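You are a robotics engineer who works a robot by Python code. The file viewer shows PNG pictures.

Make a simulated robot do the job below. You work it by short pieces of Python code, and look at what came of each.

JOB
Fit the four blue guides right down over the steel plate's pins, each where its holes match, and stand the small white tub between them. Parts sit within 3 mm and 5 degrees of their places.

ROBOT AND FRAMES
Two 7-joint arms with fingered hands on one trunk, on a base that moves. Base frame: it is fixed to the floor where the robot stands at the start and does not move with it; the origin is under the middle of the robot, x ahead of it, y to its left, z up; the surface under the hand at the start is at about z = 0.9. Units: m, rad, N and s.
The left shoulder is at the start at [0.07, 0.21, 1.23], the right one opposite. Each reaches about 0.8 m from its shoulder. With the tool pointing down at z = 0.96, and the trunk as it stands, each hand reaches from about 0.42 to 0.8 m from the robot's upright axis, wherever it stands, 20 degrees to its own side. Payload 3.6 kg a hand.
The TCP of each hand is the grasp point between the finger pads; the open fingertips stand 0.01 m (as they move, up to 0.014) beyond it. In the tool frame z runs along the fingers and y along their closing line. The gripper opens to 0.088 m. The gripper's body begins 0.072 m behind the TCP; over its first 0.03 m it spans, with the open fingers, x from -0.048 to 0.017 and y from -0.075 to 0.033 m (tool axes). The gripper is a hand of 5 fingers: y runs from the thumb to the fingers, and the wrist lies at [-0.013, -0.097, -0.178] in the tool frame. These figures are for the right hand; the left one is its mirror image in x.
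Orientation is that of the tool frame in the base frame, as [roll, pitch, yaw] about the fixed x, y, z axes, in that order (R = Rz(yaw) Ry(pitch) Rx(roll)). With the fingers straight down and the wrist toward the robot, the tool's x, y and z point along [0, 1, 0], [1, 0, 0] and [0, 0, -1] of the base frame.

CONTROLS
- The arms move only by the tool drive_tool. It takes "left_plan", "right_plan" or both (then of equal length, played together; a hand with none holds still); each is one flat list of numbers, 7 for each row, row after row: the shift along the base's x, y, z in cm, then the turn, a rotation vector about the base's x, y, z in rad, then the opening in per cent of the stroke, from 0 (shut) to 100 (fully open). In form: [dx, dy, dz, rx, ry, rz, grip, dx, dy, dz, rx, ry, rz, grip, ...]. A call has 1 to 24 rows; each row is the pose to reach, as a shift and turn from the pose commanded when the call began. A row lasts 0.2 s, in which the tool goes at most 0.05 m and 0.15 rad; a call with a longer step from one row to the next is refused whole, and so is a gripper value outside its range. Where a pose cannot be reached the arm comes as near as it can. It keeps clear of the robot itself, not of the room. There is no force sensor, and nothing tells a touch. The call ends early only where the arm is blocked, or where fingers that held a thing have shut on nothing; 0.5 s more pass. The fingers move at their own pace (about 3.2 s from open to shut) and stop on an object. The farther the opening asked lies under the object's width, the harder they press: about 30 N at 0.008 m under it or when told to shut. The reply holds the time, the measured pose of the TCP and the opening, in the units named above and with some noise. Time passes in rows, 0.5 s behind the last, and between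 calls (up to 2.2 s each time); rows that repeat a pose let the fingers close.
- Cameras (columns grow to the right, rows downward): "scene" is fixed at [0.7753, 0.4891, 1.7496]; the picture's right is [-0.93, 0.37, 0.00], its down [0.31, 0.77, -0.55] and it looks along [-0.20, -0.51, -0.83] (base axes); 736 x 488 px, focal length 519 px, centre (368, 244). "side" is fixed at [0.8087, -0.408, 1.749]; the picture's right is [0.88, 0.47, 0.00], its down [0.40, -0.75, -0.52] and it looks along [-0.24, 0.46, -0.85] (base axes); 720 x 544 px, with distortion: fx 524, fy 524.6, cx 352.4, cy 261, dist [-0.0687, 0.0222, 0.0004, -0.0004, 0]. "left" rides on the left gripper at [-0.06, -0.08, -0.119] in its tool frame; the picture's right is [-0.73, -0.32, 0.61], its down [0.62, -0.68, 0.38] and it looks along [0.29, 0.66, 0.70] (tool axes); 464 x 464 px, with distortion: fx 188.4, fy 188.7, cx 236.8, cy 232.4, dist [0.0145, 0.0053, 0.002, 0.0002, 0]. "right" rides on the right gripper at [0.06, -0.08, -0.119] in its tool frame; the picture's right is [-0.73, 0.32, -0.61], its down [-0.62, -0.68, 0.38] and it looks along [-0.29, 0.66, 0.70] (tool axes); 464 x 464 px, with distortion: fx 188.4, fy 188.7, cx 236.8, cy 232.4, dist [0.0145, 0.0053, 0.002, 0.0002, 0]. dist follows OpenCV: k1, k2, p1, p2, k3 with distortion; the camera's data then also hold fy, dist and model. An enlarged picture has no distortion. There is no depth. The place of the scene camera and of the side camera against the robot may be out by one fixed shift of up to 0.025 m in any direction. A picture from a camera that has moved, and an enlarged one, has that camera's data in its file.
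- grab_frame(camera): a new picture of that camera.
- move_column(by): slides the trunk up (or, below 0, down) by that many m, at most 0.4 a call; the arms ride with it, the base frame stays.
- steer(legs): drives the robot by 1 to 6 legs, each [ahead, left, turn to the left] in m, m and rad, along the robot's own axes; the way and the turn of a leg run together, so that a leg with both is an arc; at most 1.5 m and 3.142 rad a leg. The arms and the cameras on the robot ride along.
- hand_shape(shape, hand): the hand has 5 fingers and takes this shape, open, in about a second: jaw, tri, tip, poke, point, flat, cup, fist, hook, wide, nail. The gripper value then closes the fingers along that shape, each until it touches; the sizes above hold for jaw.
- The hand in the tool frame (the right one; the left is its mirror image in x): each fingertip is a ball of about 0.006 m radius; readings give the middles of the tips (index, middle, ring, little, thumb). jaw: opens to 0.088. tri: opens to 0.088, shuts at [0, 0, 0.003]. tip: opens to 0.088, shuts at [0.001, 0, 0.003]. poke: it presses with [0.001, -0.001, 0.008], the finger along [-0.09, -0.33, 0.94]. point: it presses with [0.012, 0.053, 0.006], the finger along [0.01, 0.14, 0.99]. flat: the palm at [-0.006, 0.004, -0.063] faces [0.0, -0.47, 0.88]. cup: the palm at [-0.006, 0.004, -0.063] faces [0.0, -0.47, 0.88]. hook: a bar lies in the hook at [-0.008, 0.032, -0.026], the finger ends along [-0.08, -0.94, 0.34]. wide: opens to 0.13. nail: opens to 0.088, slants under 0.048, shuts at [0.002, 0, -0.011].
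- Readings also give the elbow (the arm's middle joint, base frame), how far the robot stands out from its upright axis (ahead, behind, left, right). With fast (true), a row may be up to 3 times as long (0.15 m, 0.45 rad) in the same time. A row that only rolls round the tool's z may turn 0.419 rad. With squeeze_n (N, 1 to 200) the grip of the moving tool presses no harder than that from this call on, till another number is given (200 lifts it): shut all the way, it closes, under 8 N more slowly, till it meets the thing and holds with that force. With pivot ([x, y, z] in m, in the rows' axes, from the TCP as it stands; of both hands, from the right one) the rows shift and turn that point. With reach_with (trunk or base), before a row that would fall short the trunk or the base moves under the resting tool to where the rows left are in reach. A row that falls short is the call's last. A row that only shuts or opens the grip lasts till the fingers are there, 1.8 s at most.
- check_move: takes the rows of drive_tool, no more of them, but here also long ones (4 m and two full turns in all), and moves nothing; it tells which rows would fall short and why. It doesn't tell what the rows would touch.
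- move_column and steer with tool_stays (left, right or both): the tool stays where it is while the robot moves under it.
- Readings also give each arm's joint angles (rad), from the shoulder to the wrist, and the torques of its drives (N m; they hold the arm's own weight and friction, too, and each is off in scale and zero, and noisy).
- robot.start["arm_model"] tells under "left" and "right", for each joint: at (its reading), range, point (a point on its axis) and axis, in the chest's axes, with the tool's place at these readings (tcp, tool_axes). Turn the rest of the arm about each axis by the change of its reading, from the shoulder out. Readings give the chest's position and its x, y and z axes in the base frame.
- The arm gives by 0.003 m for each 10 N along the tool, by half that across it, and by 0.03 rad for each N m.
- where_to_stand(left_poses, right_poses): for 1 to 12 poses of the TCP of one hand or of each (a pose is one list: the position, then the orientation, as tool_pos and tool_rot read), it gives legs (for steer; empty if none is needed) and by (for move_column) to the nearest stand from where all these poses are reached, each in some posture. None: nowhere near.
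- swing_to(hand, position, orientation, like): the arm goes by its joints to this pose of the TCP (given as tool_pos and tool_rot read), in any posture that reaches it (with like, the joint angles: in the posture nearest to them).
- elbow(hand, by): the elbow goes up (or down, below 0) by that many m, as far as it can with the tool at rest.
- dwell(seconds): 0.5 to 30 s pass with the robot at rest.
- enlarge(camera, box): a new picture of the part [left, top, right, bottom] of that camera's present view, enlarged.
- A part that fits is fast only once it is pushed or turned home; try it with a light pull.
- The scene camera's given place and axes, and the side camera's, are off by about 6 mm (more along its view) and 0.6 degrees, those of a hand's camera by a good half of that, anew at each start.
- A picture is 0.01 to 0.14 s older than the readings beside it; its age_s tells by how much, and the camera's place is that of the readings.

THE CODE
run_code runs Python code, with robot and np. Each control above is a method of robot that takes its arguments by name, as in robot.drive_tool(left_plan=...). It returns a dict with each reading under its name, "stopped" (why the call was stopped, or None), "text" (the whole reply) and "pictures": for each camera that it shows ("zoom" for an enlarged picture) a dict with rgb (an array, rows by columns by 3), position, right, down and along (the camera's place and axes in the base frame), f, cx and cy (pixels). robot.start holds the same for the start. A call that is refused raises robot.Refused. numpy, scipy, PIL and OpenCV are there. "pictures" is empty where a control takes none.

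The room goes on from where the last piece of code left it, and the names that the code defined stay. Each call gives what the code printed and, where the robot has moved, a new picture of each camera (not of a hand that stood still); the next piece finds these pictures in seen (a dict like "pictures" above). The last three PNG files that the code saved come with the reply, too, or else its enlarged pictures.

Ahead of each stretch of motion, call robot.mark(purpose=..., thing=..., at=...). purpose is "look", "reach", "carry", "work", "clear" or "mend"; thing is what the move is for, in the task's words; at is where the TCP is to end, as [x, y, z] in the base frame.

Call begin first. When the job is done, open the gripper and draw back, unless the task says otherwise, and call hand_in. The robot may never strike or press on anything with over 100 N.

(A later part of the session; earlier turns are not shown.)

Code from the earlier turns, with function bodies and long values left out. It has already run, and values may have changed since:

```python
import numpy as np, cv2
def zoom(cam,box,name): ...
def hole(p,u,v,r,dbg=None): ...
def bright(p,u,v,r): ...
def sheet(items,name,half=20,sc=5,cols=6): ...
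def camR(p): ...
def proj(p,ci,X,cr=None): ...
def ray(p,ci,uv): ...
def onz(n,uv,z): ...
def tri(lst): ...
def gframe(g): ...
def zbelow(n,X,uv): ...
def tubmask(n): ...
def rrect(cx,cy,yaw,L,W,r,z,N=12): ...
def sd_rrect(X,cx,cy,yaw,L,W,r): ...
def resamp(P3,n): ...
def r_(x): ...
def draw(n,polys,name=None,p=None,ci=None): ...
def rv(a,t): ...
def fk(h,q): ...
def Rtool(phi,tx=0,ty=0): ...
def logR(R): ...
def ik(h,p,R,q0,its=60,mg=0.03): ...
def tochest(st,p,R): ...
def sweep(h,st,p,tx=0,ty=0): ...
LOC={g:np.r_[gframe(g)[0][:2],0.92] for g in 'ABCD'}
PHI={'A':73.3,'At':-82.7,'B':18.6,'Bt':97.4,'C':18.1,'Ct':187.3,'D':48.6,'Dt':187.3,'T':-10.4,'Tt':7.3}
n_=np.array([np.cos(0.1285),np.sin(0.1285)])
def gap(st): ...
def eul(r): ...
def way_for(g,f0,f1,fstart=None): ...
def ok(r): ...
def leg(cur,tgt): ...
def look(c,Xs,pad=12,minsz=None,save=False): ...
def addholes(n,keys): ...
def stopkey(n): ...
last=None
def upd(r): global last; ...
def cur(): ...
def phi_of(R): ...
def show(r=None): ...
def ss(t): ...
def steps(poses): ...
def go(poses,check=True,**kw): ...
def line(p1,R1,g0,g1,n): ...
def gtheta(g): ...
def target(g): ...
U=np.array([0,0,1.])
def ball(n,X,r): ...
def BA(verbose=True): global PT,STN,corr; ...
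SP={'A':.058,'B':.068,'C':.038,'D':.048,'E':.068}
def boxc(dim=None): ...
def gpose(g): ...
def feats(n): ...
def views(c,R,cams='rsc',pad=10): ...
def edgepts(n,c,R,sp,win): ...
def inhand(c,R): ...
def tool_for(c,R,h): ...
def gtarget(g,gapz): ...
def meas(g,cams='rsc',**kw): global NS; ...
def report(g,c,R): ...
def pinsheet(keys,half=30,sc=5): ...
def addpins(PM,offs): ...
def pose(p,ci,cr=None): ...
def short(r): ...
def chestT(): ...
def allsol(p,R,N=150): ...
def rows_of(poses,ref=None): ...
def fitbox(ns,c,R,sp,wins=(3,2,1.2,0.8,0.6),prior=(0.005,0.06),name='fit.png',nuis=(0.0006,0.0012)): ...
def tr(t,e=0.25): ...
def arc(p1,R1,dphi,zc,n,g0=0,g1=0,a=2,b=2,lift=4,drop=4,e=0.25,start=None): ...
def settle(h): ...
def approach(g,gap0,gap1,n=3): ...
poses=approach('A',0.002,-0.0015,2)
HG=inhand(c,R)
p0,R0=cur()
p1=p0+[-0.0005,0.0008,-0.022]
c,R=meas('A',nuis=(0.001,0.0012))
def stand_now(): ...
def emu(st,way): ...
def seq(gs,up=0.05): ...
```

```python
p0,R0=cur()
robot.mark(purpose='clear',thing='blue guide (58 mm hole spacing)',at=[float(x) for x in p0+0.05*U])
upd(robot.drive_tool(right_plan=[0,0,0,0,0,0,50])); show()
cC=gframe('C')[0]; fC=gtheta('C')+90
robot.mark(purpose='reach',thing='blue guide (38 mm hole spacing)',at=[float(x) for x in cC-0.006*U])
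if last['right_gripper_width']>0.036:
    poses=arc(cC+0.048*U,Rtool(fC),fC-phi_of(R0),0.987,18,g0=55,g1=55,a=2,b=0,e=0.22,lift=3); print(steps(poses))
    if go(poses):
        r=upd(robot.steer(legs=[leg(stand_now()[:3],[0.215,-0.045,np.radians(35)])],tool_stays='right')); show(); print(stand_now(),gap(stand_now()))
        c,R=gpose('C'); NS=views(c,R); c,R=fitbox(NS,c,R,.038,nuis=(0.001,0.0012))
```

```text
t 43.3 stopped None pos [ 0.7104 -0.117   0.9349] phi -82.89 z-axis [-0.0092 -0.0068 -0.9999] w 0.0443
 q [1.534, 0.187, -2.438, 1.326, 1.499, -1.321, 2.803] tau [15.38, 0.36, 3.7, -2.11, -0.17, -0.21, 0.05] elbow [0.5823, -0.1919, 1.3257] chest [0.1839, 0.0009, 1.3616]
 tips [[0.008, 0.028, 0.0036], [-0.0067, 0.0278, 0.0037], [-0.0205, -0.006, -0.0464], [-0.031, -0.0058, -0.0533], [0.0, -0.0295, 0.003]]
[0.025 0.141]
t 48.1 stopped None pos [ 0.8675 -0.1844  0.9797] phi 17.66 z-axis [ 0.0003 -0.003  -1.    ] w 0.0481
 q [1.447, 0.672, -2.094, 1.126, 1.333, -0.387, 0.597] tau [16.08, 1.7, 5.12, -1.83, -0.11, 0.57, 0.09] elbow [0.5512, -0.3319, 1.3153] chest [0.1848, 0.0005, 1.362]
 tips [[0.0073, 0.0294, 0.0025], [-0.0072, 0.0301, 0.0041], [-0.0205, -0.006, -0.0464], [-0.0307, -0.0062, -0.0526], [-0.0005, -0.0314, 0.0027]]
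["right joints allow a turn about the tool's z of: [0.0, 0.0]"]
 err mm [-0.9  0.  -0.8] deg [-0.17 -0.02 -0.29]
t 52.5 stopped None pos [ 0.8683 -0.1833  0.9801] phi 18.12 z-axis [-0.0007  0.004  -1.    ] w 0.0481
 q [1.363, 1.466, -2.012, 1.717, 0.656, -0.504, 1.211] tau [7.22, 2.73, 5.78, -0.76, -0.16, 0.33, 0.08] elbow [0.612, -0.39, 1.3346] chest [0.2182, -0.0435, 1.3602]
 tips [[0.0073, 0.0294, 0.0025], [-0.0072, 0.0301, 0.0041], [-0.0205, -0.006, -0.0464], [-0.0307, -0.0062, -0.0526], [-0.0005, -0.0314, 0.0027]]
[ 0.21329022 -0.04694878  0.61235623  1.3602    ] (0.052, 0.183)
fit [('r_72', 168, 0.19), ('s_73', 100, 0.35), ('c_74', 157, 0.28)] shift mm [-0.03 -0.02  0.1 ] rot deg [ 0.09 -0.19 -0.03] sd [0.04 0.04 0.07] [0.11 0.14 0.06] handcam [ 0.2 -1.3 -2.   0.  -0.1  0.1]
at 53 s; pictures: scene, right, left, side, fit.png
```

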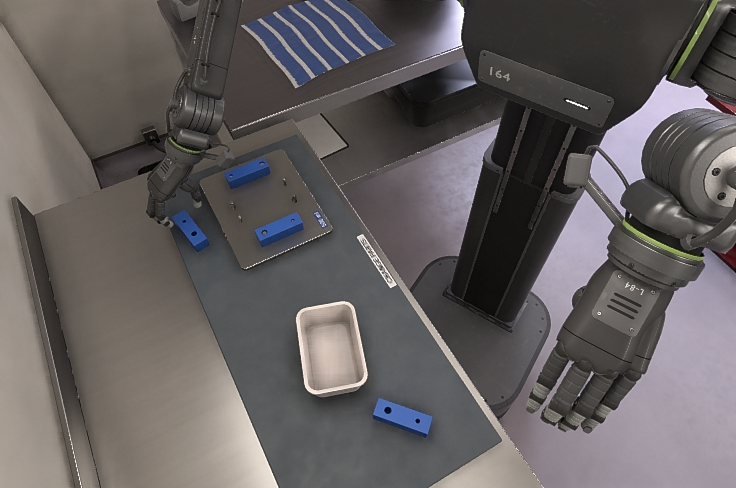

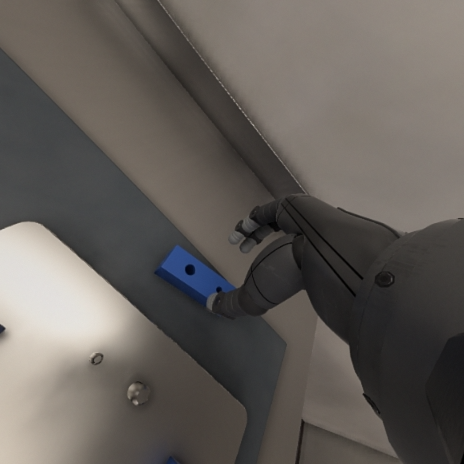

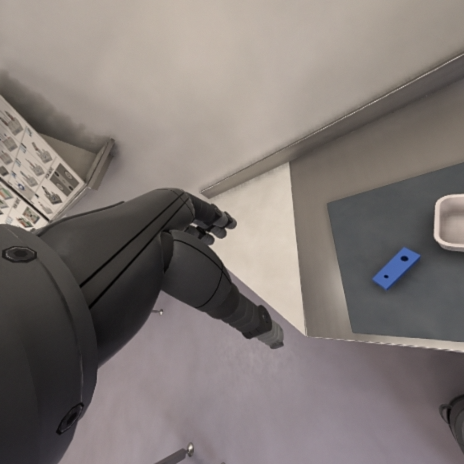

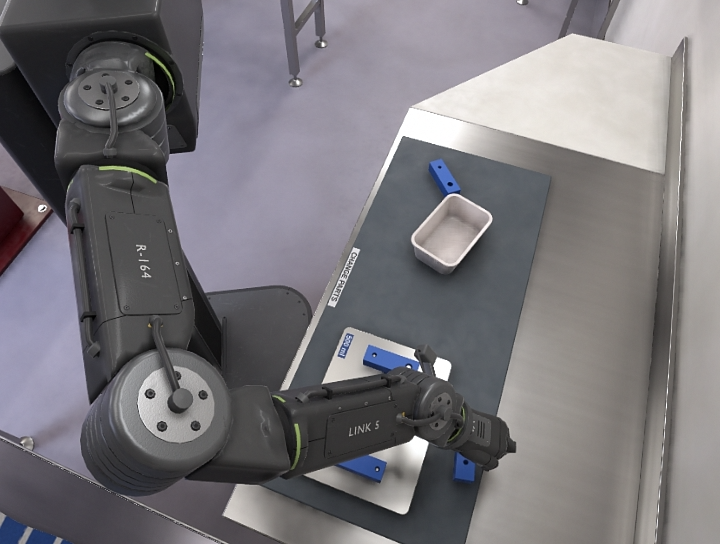

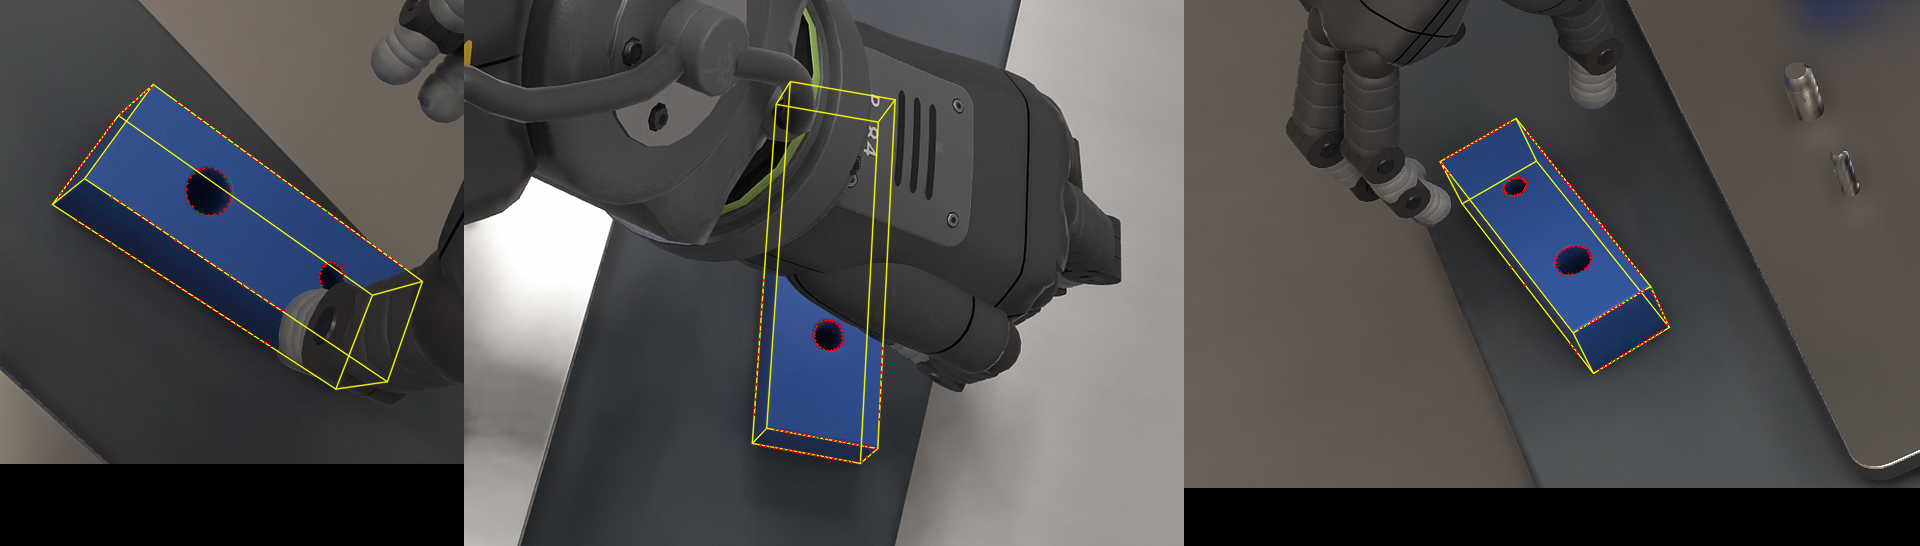

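```python
chk=emu(stand_now(),seq('CDT')); print(short(chk))
if ok(chk):
    p1=cC-0.006*U+Rtool(fC)[:,1]*0.001
    poses=line(p1,Rtool(fC),55,55,5); poses.append((poses[-1][0],poses[-1][1],0))
    go(poses,squeeze_n=12)
    c,R=gpose('C'); NS=views(c,R); c,R=fitbox(NS,c,R,.038,nuis=(0.001,0.0012)); HG=inhand(c,R)
```

```text
OK
t 56.4 stopped None pos [ 0.8683 -0.1848  0.9261] phi 18.00 z-axis [ 0.0003  0.0043 -1.    ] w 0.0218
 q [1.19, 1.349, -1.99, 1.574, 0.436, -0.405, 1.47] tau [8.92, 4.24, 5.14, -1.22, -0.14, 0.37, 0.04] elbow [0.6302, -0.3702, 1.3138] chest [0.2187, -0.0435, 1.3602]
 tips [[0.0069, 0.0165, 0.0025], [-0.0082, 0.0155, 0.0034], [-0.0216, -0.0054, -0.0544], [-0.0307, -0.0045, -0.0593], [-0.0002, -0.0205, 0.0011]]
["right joints allow a turn about the tool's z of: [2.443, -0.349]"]
 err mm [-1.  -0.7 -0.4] deg [ 0.25 -0.02  0.05]
fit [('r_75', 143, 0.22), ('s_76', 78, 0.3), ('c_77', 132, 0.28)] shift mm [-1.09 -0.55  0.23] rot deg [-0.23  0.29 -1.86] sd [0.05 0.04 0.08] [0.12 0.16 0.06] handcam [ 0.8  1.4 -1.1 -0.8  0.2  0. ]
in hand mm [ 0.2 -1.  -6.6] x-axis [-0.999 -0.033 -0.006] z-axis [ 0.006  0.008 -1.   ]
at 56 s; pictures: scene, right, side, fit.png
```

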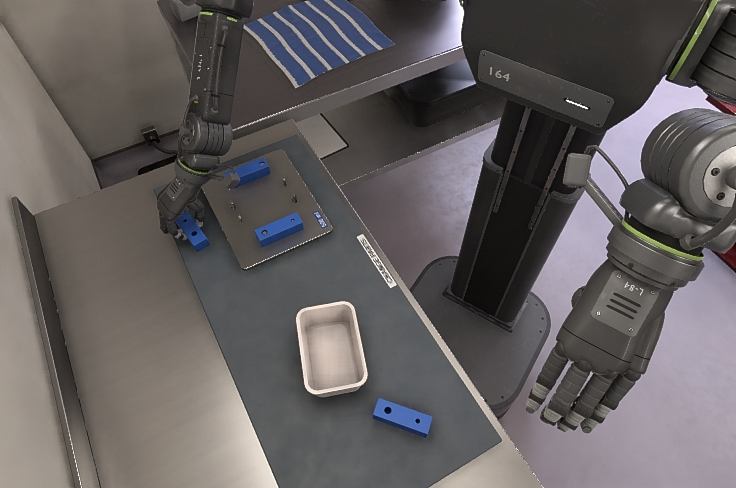

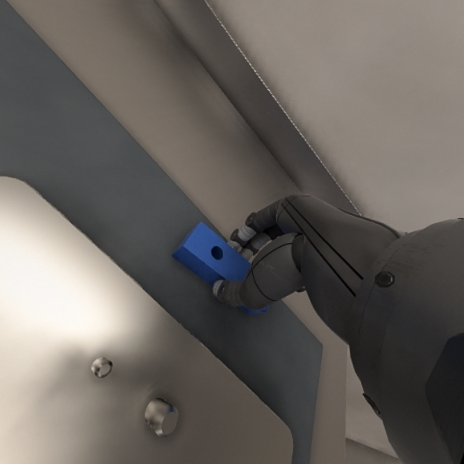

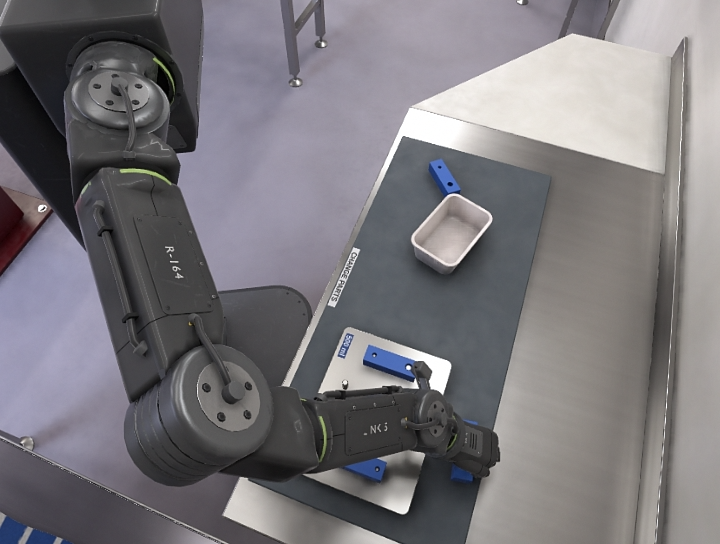

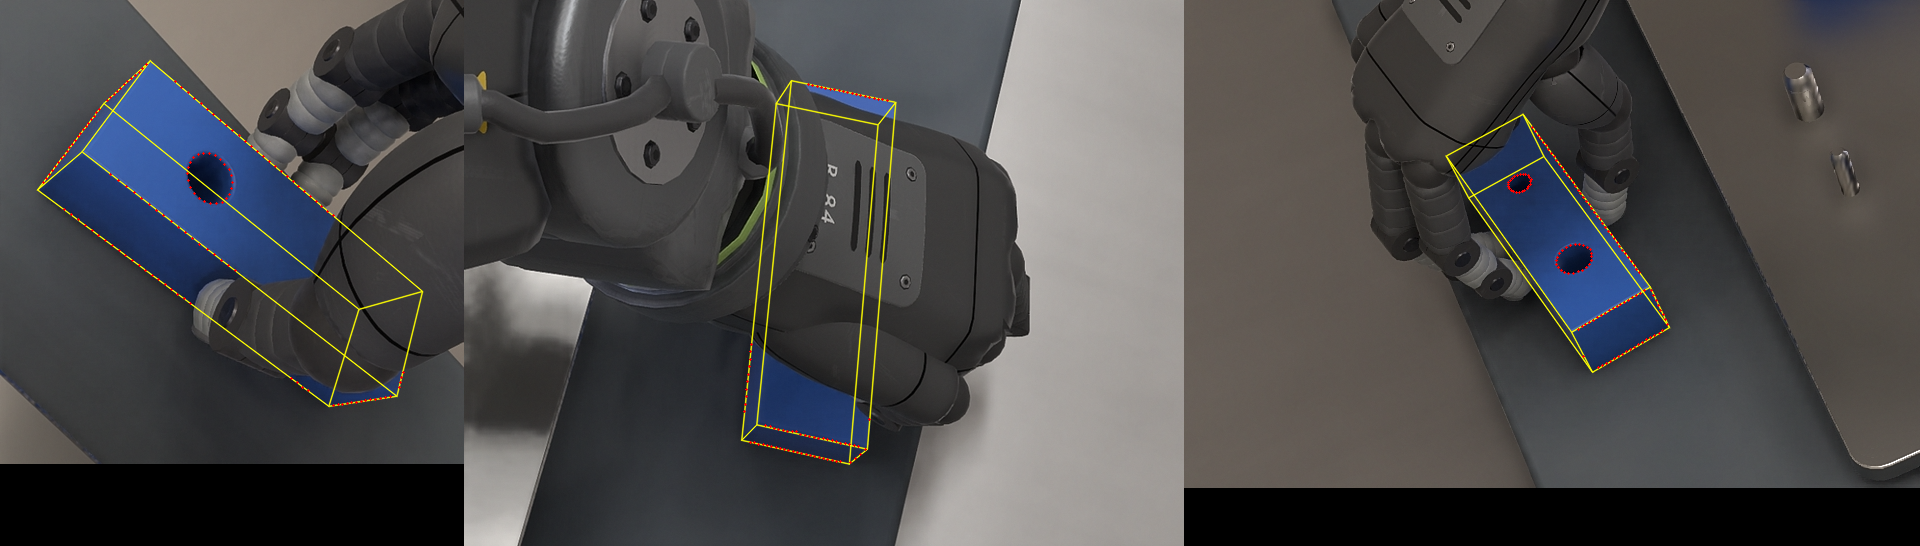

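```python
p1,R1=tool_for(*gtarget('C',0.006),HG)
poses=arc(p1,R1,171,0.982,24,a=0.5,b=0,e=0.135)
robot.mark(purpose='carry',thing='blue guide (38 mm hole spacing)',at=[float(p1[0]),float(p1[1]),float(p1[2]-0.028)])
print(steps(poses),p1,phi_of(R1))
NU=(0.001,0.0012)
if go(poses): c,R=meas('C',nuis=NU); HG=inhand(c,R)
```

```text
[0.019 0.147] [ 0.7747692  -0.18962722  0.96420521] -170.78413664481795
t 61.9 stopped None pos [ 0.7765 -0.1883  0.965 ] phi -170.96 z-axis [-0.0111  0.0023 -0.9999] w 0.0219
 q [1.553, 1.023, -2.363, 1.232, 2.218, -1.405, -2.754] tau [11.12, 0.28, 4.39, -2.29, 0.23, -0.32, 0.04] elbow [0.684, -0.2794, 1.3346] chest [0.2197, -0.0449, 1.3595]
 tips [[0.0069, 0.0165, 0.0025], [-0.0082, 0.0155, 0.0034], [-0.0213, -0.0024, -0.0552], [-0.0307, -0.0045, -0.0593], [-0.001, -0.0191, 0.0016]]
["right joints allow a turn about the tool's z of: [2.094, -0.524]"]
 err mm [1.7 1.3 0.8] deg [ 0.55  0.26 -0.18]
fit [('r_78', 126, 0.27), ('s_79', 94, 0.37), ('c_80', 78, 0.3)] shift mm [-0.09  0.66 -0.24] rot deg [-0.12 -0.11  1.62] sd [0.04 0.05 0.1 ] [0.15 0.2  0.07] handcam [ 1.3  0.7 -2.  -0.   0.3  0.1]
hole bottoms minus pin tops mm: big [2.09 2.1  6.41] small [1.12 2.09 6.7 ] rot err [0.43 0.16 1.45]
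in hand mm [-0.5 -1.  -6.4] x-axis [-1.    -0.005 -0.004] z-axis [ 0.004  0.009 -1.   ]
at 62 s; pictures: scene, right, side, fit.png
```

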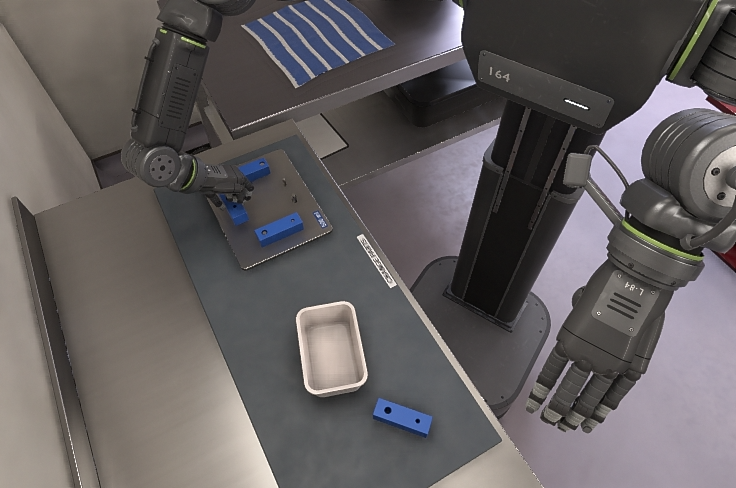

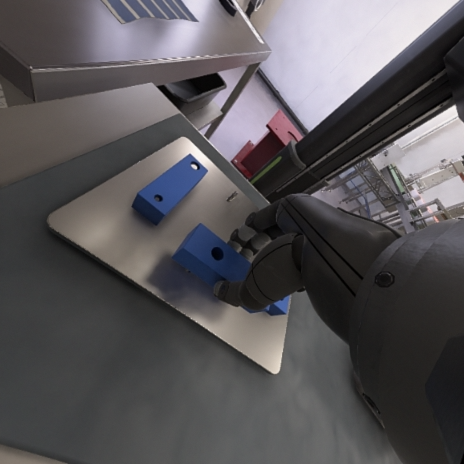

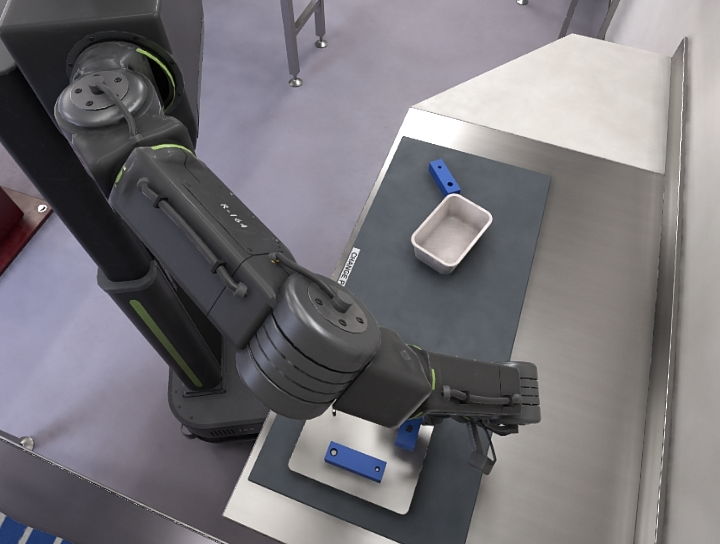

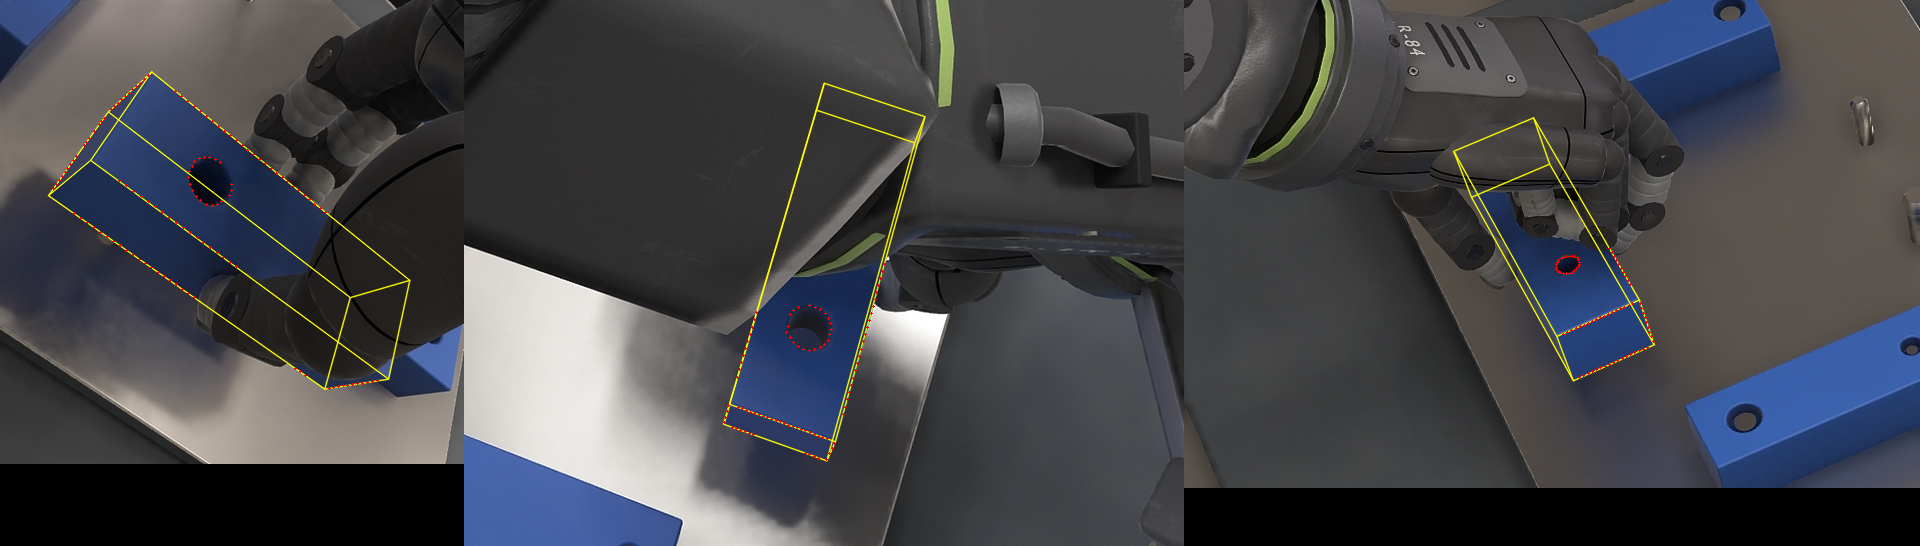

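```python
poses=approach('C',0.004,-0.0015,3); print(steps(poses))
if go(poses): c,R=meas('C',nuis=NU); HG=inhand(c,R)
```

```text
[0.004 0.026]
t 63.1 stopped None pos [ 0.7752 -0.1922  0.9583] phi -172.17 z-axis [-0.0066 -0.008  -0.9999] w 0.0218
 q [1.531, 1.021, -2.36, 1.222, 2.224, -1.389, -2.742] tau [11.41, 1.06, 4.24, -2.1, 0.15, -0.21, 0.07] elbow [0.6813, -0.2843, 1.3302] chest [0.2198, -0.0448, 1.3595]
 tips [[0.0069, 0.0165, 0.0025], [-0.0082, 0.0155, 0.0034], [-0.0213, -0.0024, -0.0552], [-0.0307, -0.0045, -0.0593], [-0.001, -0.0191, 0.0016]]
["right joints allow a turn about the tool's z of: [2.094, -0.524]"]
 err mm [ 0.4 -2.   1.3] deg [-0.17 -0.1   0.24]
fit [('r_81', 115, 0.26), ('s_82', 86, 0.44), ('c_83', 76, 0.33)] shift mm [-0.22  1.25 -0.91] rot deg [-0.07  0.33 -0.21] sd [0.04 0.05 0.1 ] [0.16 0.21 0.07] handcam [ 0.3 -0.4 -1.5  0.4 -0.  -0.1]
hole bottoms minus pin tops mm: big [ 0.07 -0.86 -0.99] small [ 0.03 -0.73 -1.13] rot err [-0.24  0.23  0.03]
in hand mm [-1.8 -1.  -5.5] x-axis [-1.    -0.009 -0.003] z-axis [ 0.003  0.003 -1.   ]
at 63 s; pictures: scene, right, side, fit.png
```

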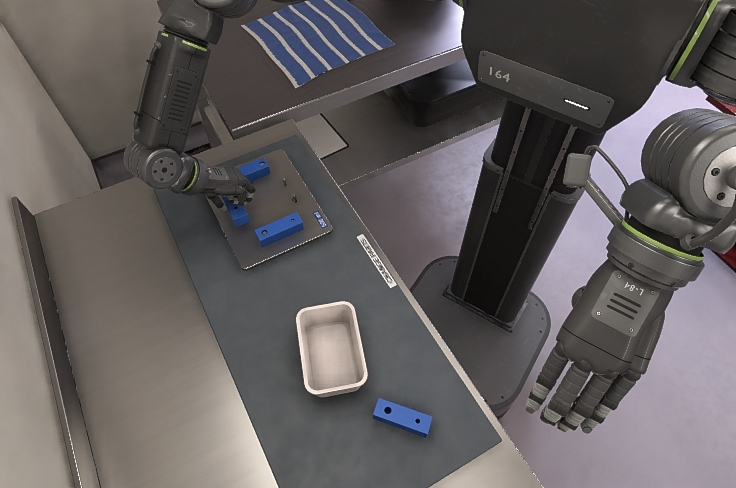

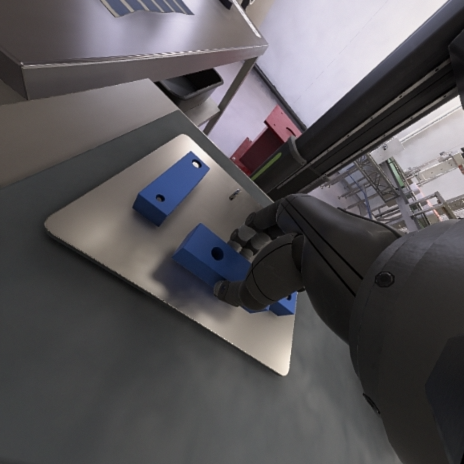

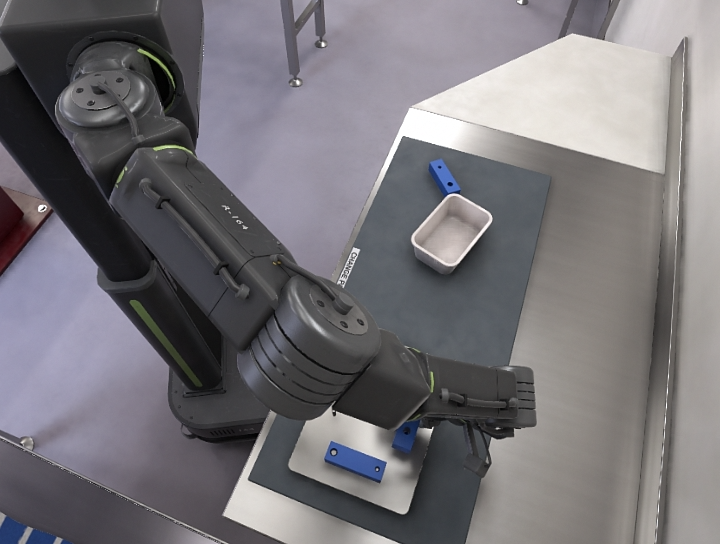

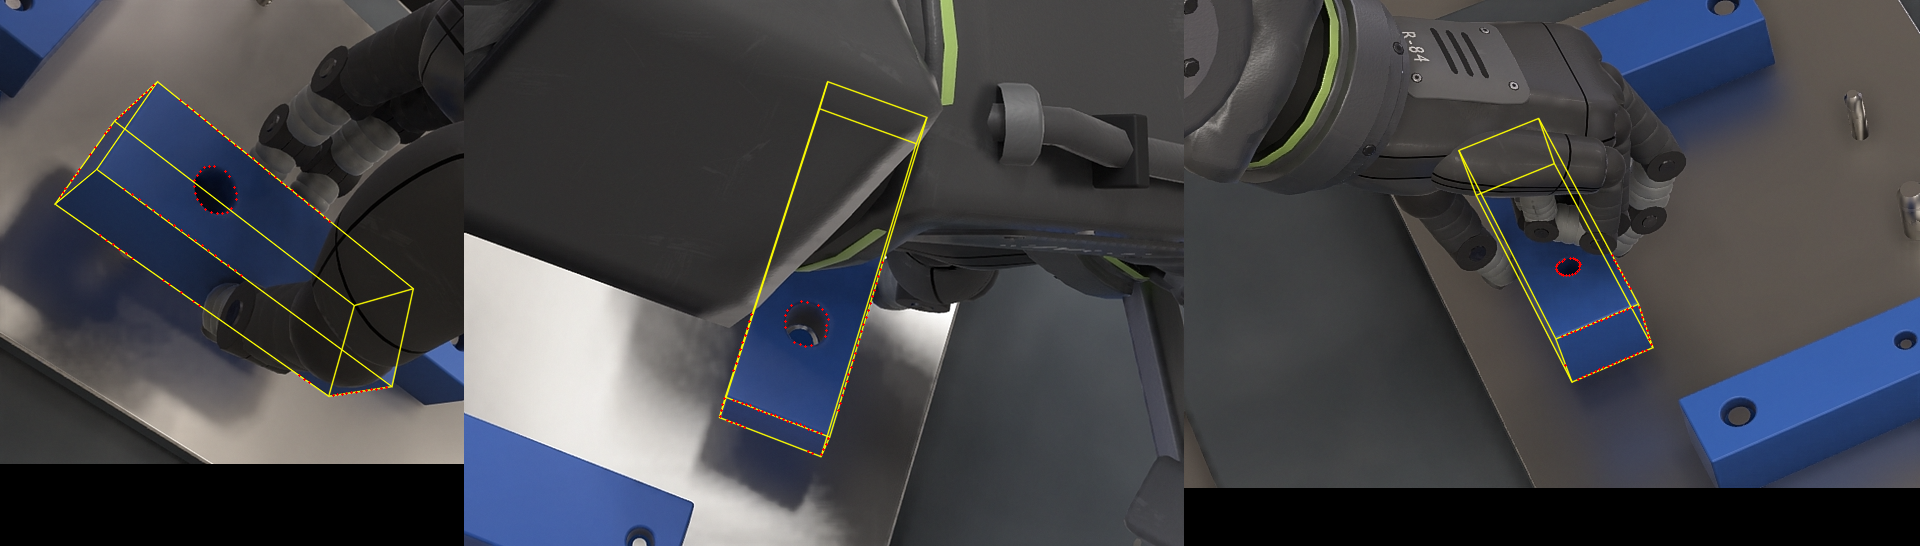

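```python
def seat(g,c,R,n=6):
    p0,R0=cur(); e=c+R@[0,0,-.024]-target(g)[0]; d=np.array([-e[0],-e[1]+0.0002,-0.0232-e[2]])
    robot.mark(purpose='work',thing='blue guide (%d mm hole spacing)'%round(SP[g]*1000),at=[float(x) for x in p0+d])
    return go([(p0+np.r_[d[:2],d[2]*ss(i/n)],R0,0) for i in range(1,n+1)])
if seat('C',c,R): c,R=meas('C',nuis=NU); inhand(c,R)
```

```text
t 64.8 stopped None pos [ 0.7748 -0.1903  0.9381] phi -172.28 z-axis [-0.0046 -0.0077 -1.    ] w 0.0217
 q [1.417, 0.998, -2.265, 1.155, 2.201, -1.384, -2.756] tau [9.75, 2.45, 3.2, -2.1, 0.0, -0.14, 0.09] elbow [0.6843, -0.2745, 1.3126] chest [0.2192, -0.0444, 1.3598]
 tips [[0.0069, 0.0165, 0.0025], [-0.0081, 0.0165, 0.0029], [-0.0213, -0.0024, -0.0552], [-0.0307, -0.0045, -0.0593], [-0.0004, -0.02, 0.0031]]
["right joints allow a turn about the tool's z of: [2.094, -0.524]"]
 err mm [-0.4  0.9  1.9] deg [ 0.02 -0.11 -0.11]
fit [('r_84', 85, 0.4), ('s_85', 81, 0.38), ('c_86', 63, 0.41)] shift mm [ 0.22 -0.65 -0.02] rot deg [ 0.32 -0.33 -1.04] sd [0.04 0.07 0.13] [0.19 0.23 0.07] handcam [ 0.4 -0.4 -1.2  0.3  0.   0.1]
hole bottoms minus pin tops mm: big [ -0.32   0.49 -21.3 ] small [  0.41   0.71 -21.26] rot err [ 0.1  -0.21 -1.12]
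in hand mm [-1.1 -1.1 -5.5] x-axis [-1.    -0.027 -0.008] z-axis [ 0.008  0.009 -1.   ]
at 65 s; pictures: scene, right, side, fit.png
```

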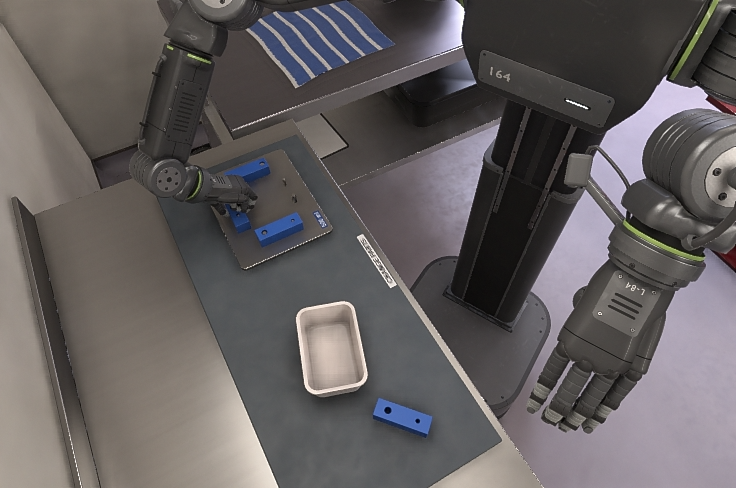

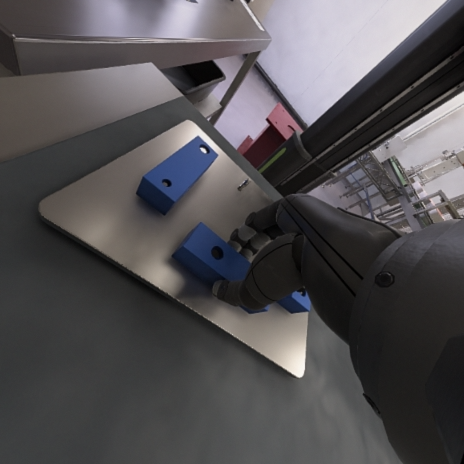

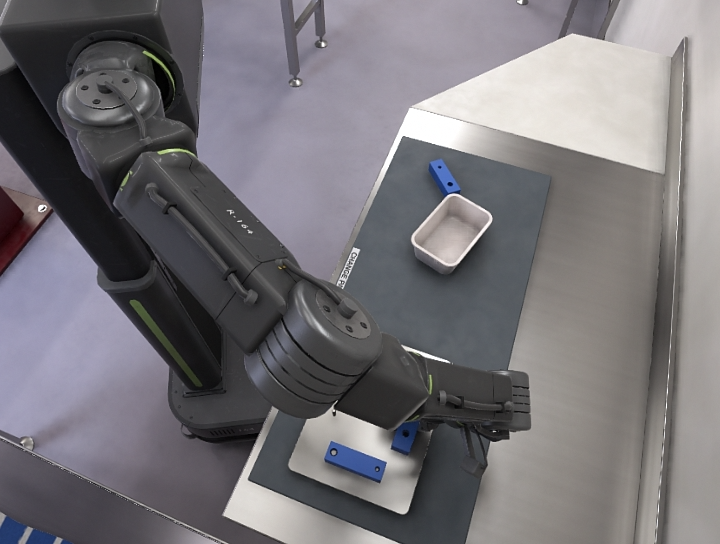

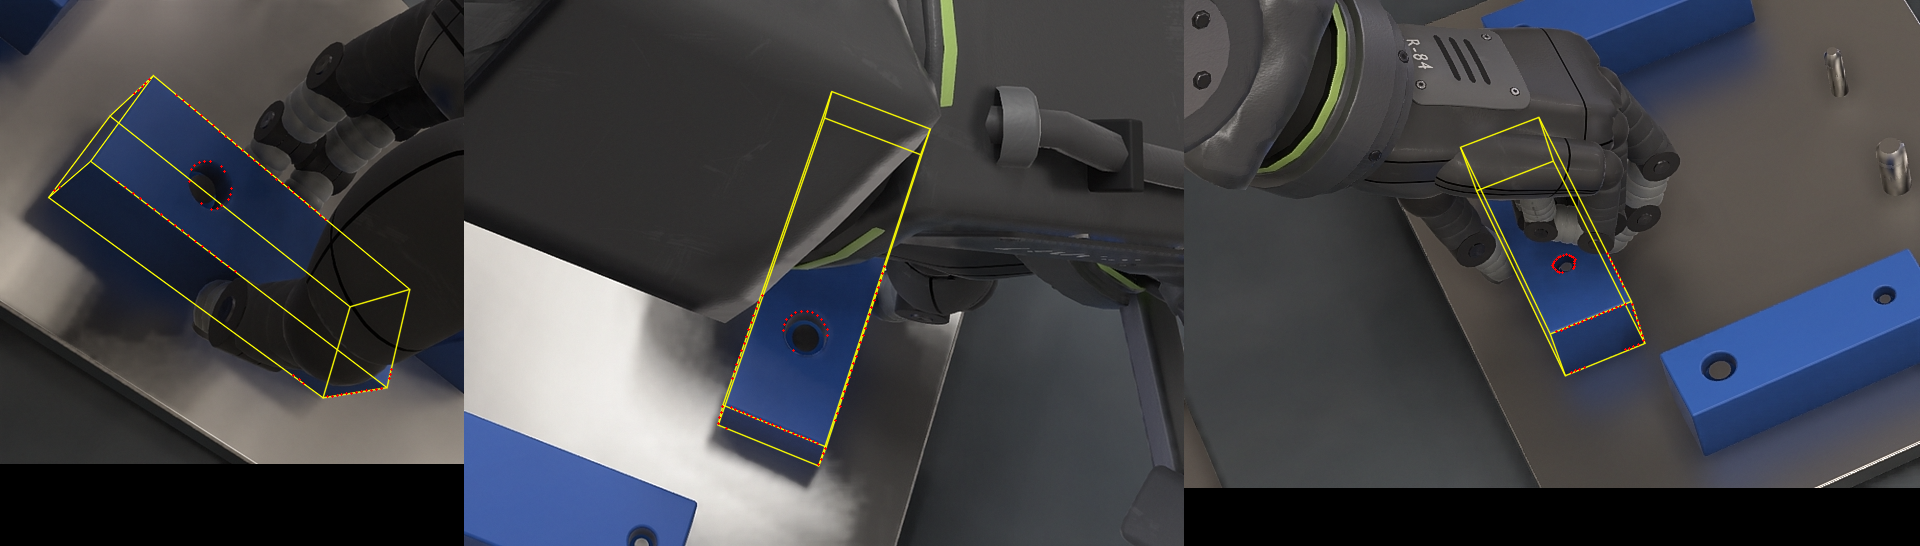

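```python
c,R=gpose('D'); c,R=fitbox(views(c,R,'sc'),c,R,.048,name=None)
cD=gframe('D')[0]; fD=gtheta('D')-90; print(cD,fD)
p0,R0=cur()
poses=arc(cD+0.04*U,Rtool(fD),fD-(phi_of(R0)%360),1.005,24,g0=55,g1=55,a=2,b=0,e=0.2,lift=4)
tD=target('D')[0]
rest=[(cD-.007*U,Rtool(fD),55),(cD+.08*U,Rtool(fD),55),((cD+tD)/2+.08*U,Rtool(120),55),(tD+.04*U,Rtool(192),55),(tD-.007*U,Rtool(192),55)]
chk=robot.check_move(right_plan=rows_of(poses[1::2]+rest)); print(short(chk),steps(poses))
if ok(chk):
    robot.mark(purpose='clear',thing='blue guide (38 mm hole spacing)',at=[float(x) for x in p0+0.05*U])
    upd(robot.drive_tool(right_plan=[0,0,0,0,0,0,50])); show()
    robot.mark(purpose='reach',thing='blue guide (48 mm hole spacing)',at=[float(x) for x in cD-0.006*U])
    poses=arc(cD+0.04*U,Rtool(fD),fD-(phi_of(R0)%360),1.005,24,g0=55,g1=55,a=2,b=0,e=0.2,lift=4)
    if last['right_gripper_width']>0.036 and go(poses):
        c,R=gpose('D'); NS=views(c,R); c,R=fitbox(NS,c,R,.048,nuis=NU)
```

```text
fit [('s_87', 213, 0.21), ('c_88', 219, 0.23)] shift mm [ 0.  0. -0.] rot deg [ 0.09 -0.16 -0.03] sd [0.03 0.03 0.05] [0.13 0.13 0.05] handcam [ 0.  0.  0. -0. -0. -0.]
[0.6331295  0.29287117 0.93249444] 48.544680013167806
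OK [0.029 0.138]
t 66.5 stopped None pos [ 0.7742 -0.1904  0.9369] phi -172.28 z-axis [-0.0066 -0.008  -0.9999] w 0.0441
 q [1.414, 0.998, -2.264, 1.155, 2.201, -1.382, -2.758] tau [11.54, 1.99, 3.95, -2.05, 0.15, -0.22, 0.08] elbow [0.6843, -0.2745, 1.3126] chest [0.2197, -0.0447, 1.3597]
 tips [[0.0082, 0.0281, 0.0041], [-0.0068, 0.0278, 0.0043], [-0.021, -0.0061, -0.047], [-0.0313, -0.0065, -0.0522], [-0.0005, -0.0292, 0.0026]]
t 72.4 stopped None pos [0.6323 0.2934 0.9713] phi 48.66 z-axis [-0.0033  0.0008 -1.    ] w 0.0472
 q [1.218, 0.253, -1.785, 1.506, 0.562, -1.044, 1.393] tau [14.93, -0.04, 6.27, 0.85, -0.4, 0.4, 0.04] elbow [0.6528, -0.0541, 1.2446] chest [0.2197, -0.042, 1.3588]
 tips [[0.0074, 0.0302, 0.0036], [-0.0062, 0.0308, 0.0038], [-0.021, -0.0061, -0.047], [-0.0313, -0.0065, -0.0522], [0.0001, -0.031, 0.0028]]
["right joints allow a turn about the tool's z of: [1.396, -0.698]"]
 err mm [-0.8  0.5 -1.2] deg [0.05 0.19 0.11]
fit [('r_89', 162, 0.17), ('s_90', 114, 0.23), ('c_91', 121, 0.26)] shift mm [-0.04  0.01  0.02] rot deg [ 0.25 -0.15 -0.02] sd [0.04 0.04 0.08] [0.13 0.14 0.06] handcam [ 1.1  0.1 -0.3 -0.4  0.4  0. ]
at 72 s; pictures: scene, right, side, fit.png
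```

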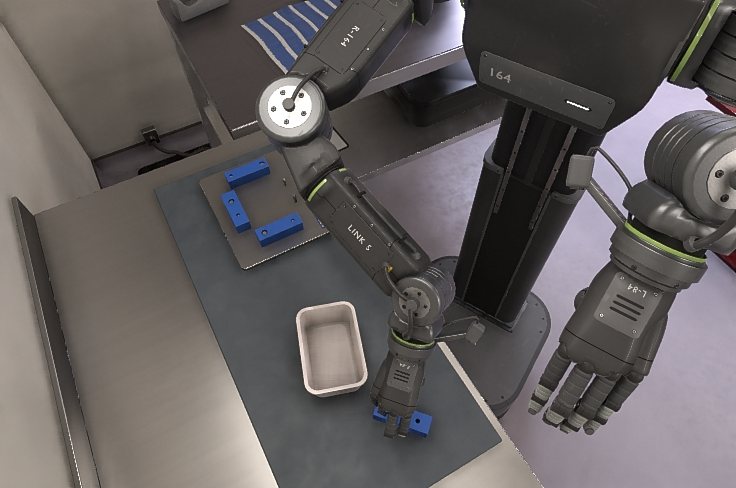

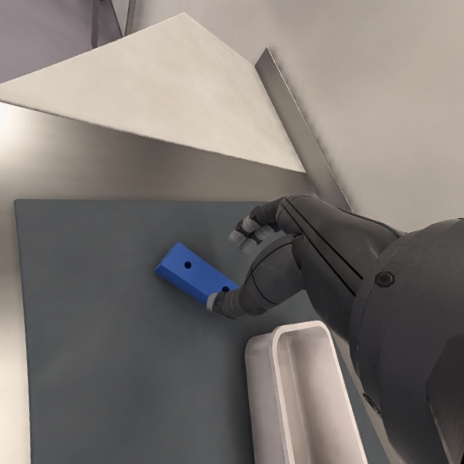

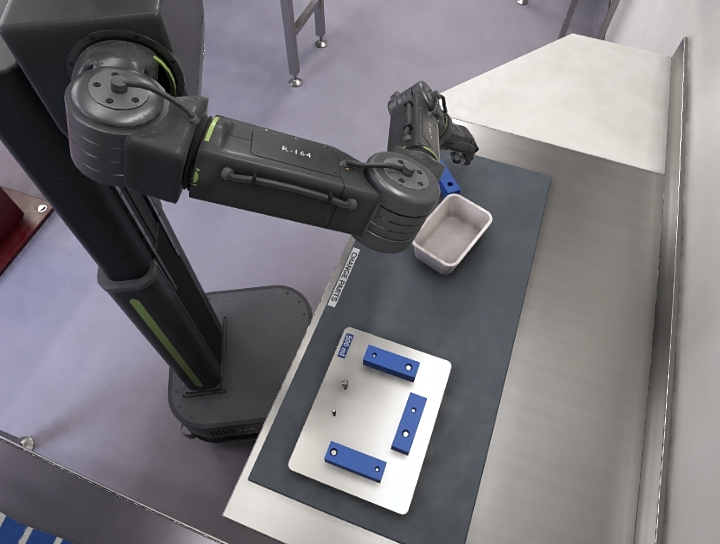

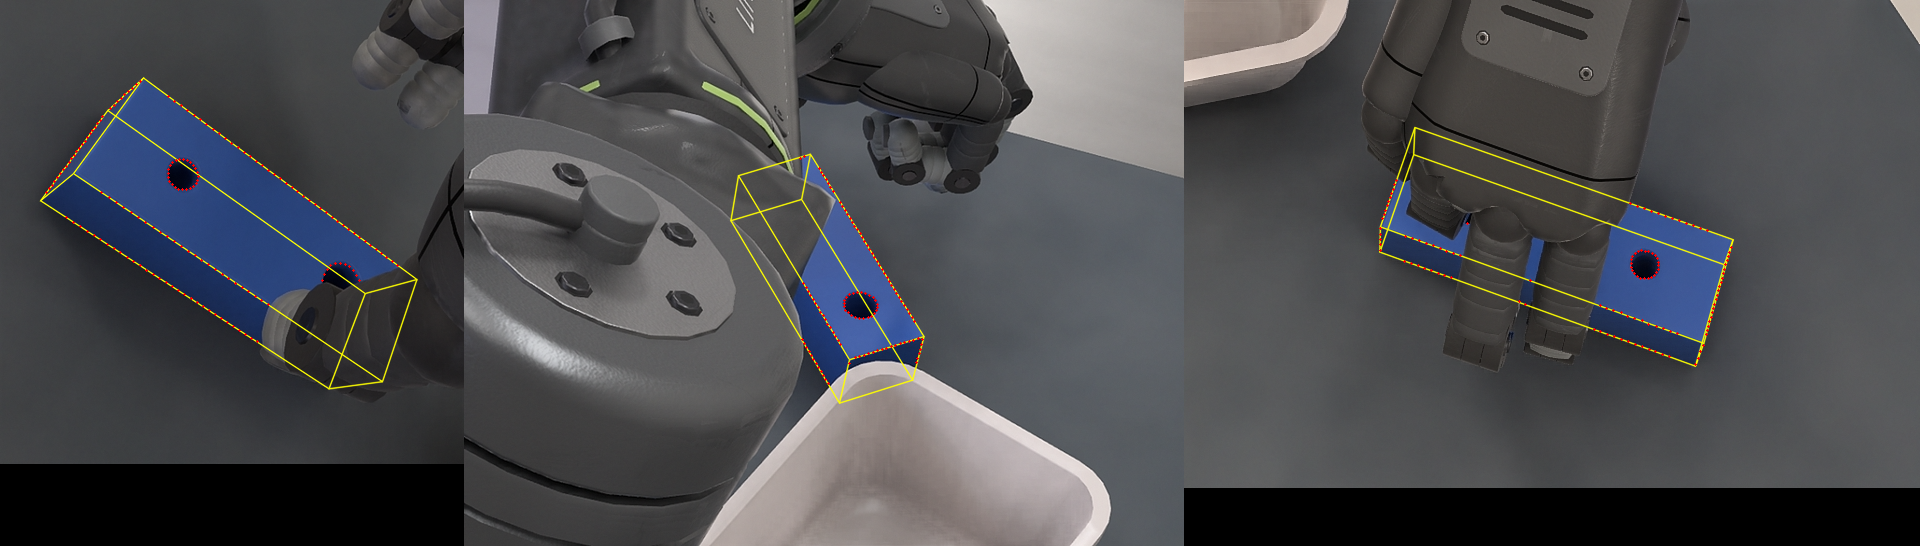

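```python
p1=cD-0.0065*U+Rtool(fD)[:,1]*0.0012
poses=line(p1,Rtool(fD),55,55,4); poses.append((poses[-1][0],poses[-1][1],0))
go(poses,squeeze_n=12)
c,R=gpose('D'); NS=views(c,R); c,R=fitbox(NS,c,R,.048,nuis=NU); HG=inhand(c,R)
```

```text
t 75.5 stopped None pos [0.635  0.2946 0.9239] phi 48.14 z-axis [ 0.0049 -0.005  -1.    ] w 0.0209
 q [1.143, 0.202, -1.824, 1.374, 0.494, -0.965, 1.419] tau [13.4, -1.16, 5.52, 0.26, -0.34, 0.4, 0.04] elbow [0.641, -0.0446, 1.2278] chest [0.2194, -0.0424, 1.359]
 tips [[0.0074, 0.0164, 0.0032], [-0.007, 0.0168, 0.0033], [-0.0197, -0.0062, -0.0515], [-0.0301, -0.0052, -0.0557], [0.0, -0.0203, 0.0027]]
["right joints allow a turn about the tool's z of: [1.396, -0.698]"]
 err mm [ 1.1  0.8 -2.1] deg [-0.28 -0.28 -0.4 ]
fit [('r_92', 142, 0.21), ('s_93', 104, 0.32), ('c_94', 96, 0.25)] shift mm [ 0.43  1.   -0.07] rot deg [ 0.22 -0.15 -1.18] sd [0.04 0.04 0.09] [0.15 0.14 0.07] handcam [ 1.5  0.  -0.2 -0.2  0.4 -0.1]
in hand mm [ 0.5 -1.5 -8.5] x-axis [ 1.     0.014 -0.008] z-axis [-0.007 -0.005 -1.   ]
at 76 s; pictures: scene, right, side, fit.png
```

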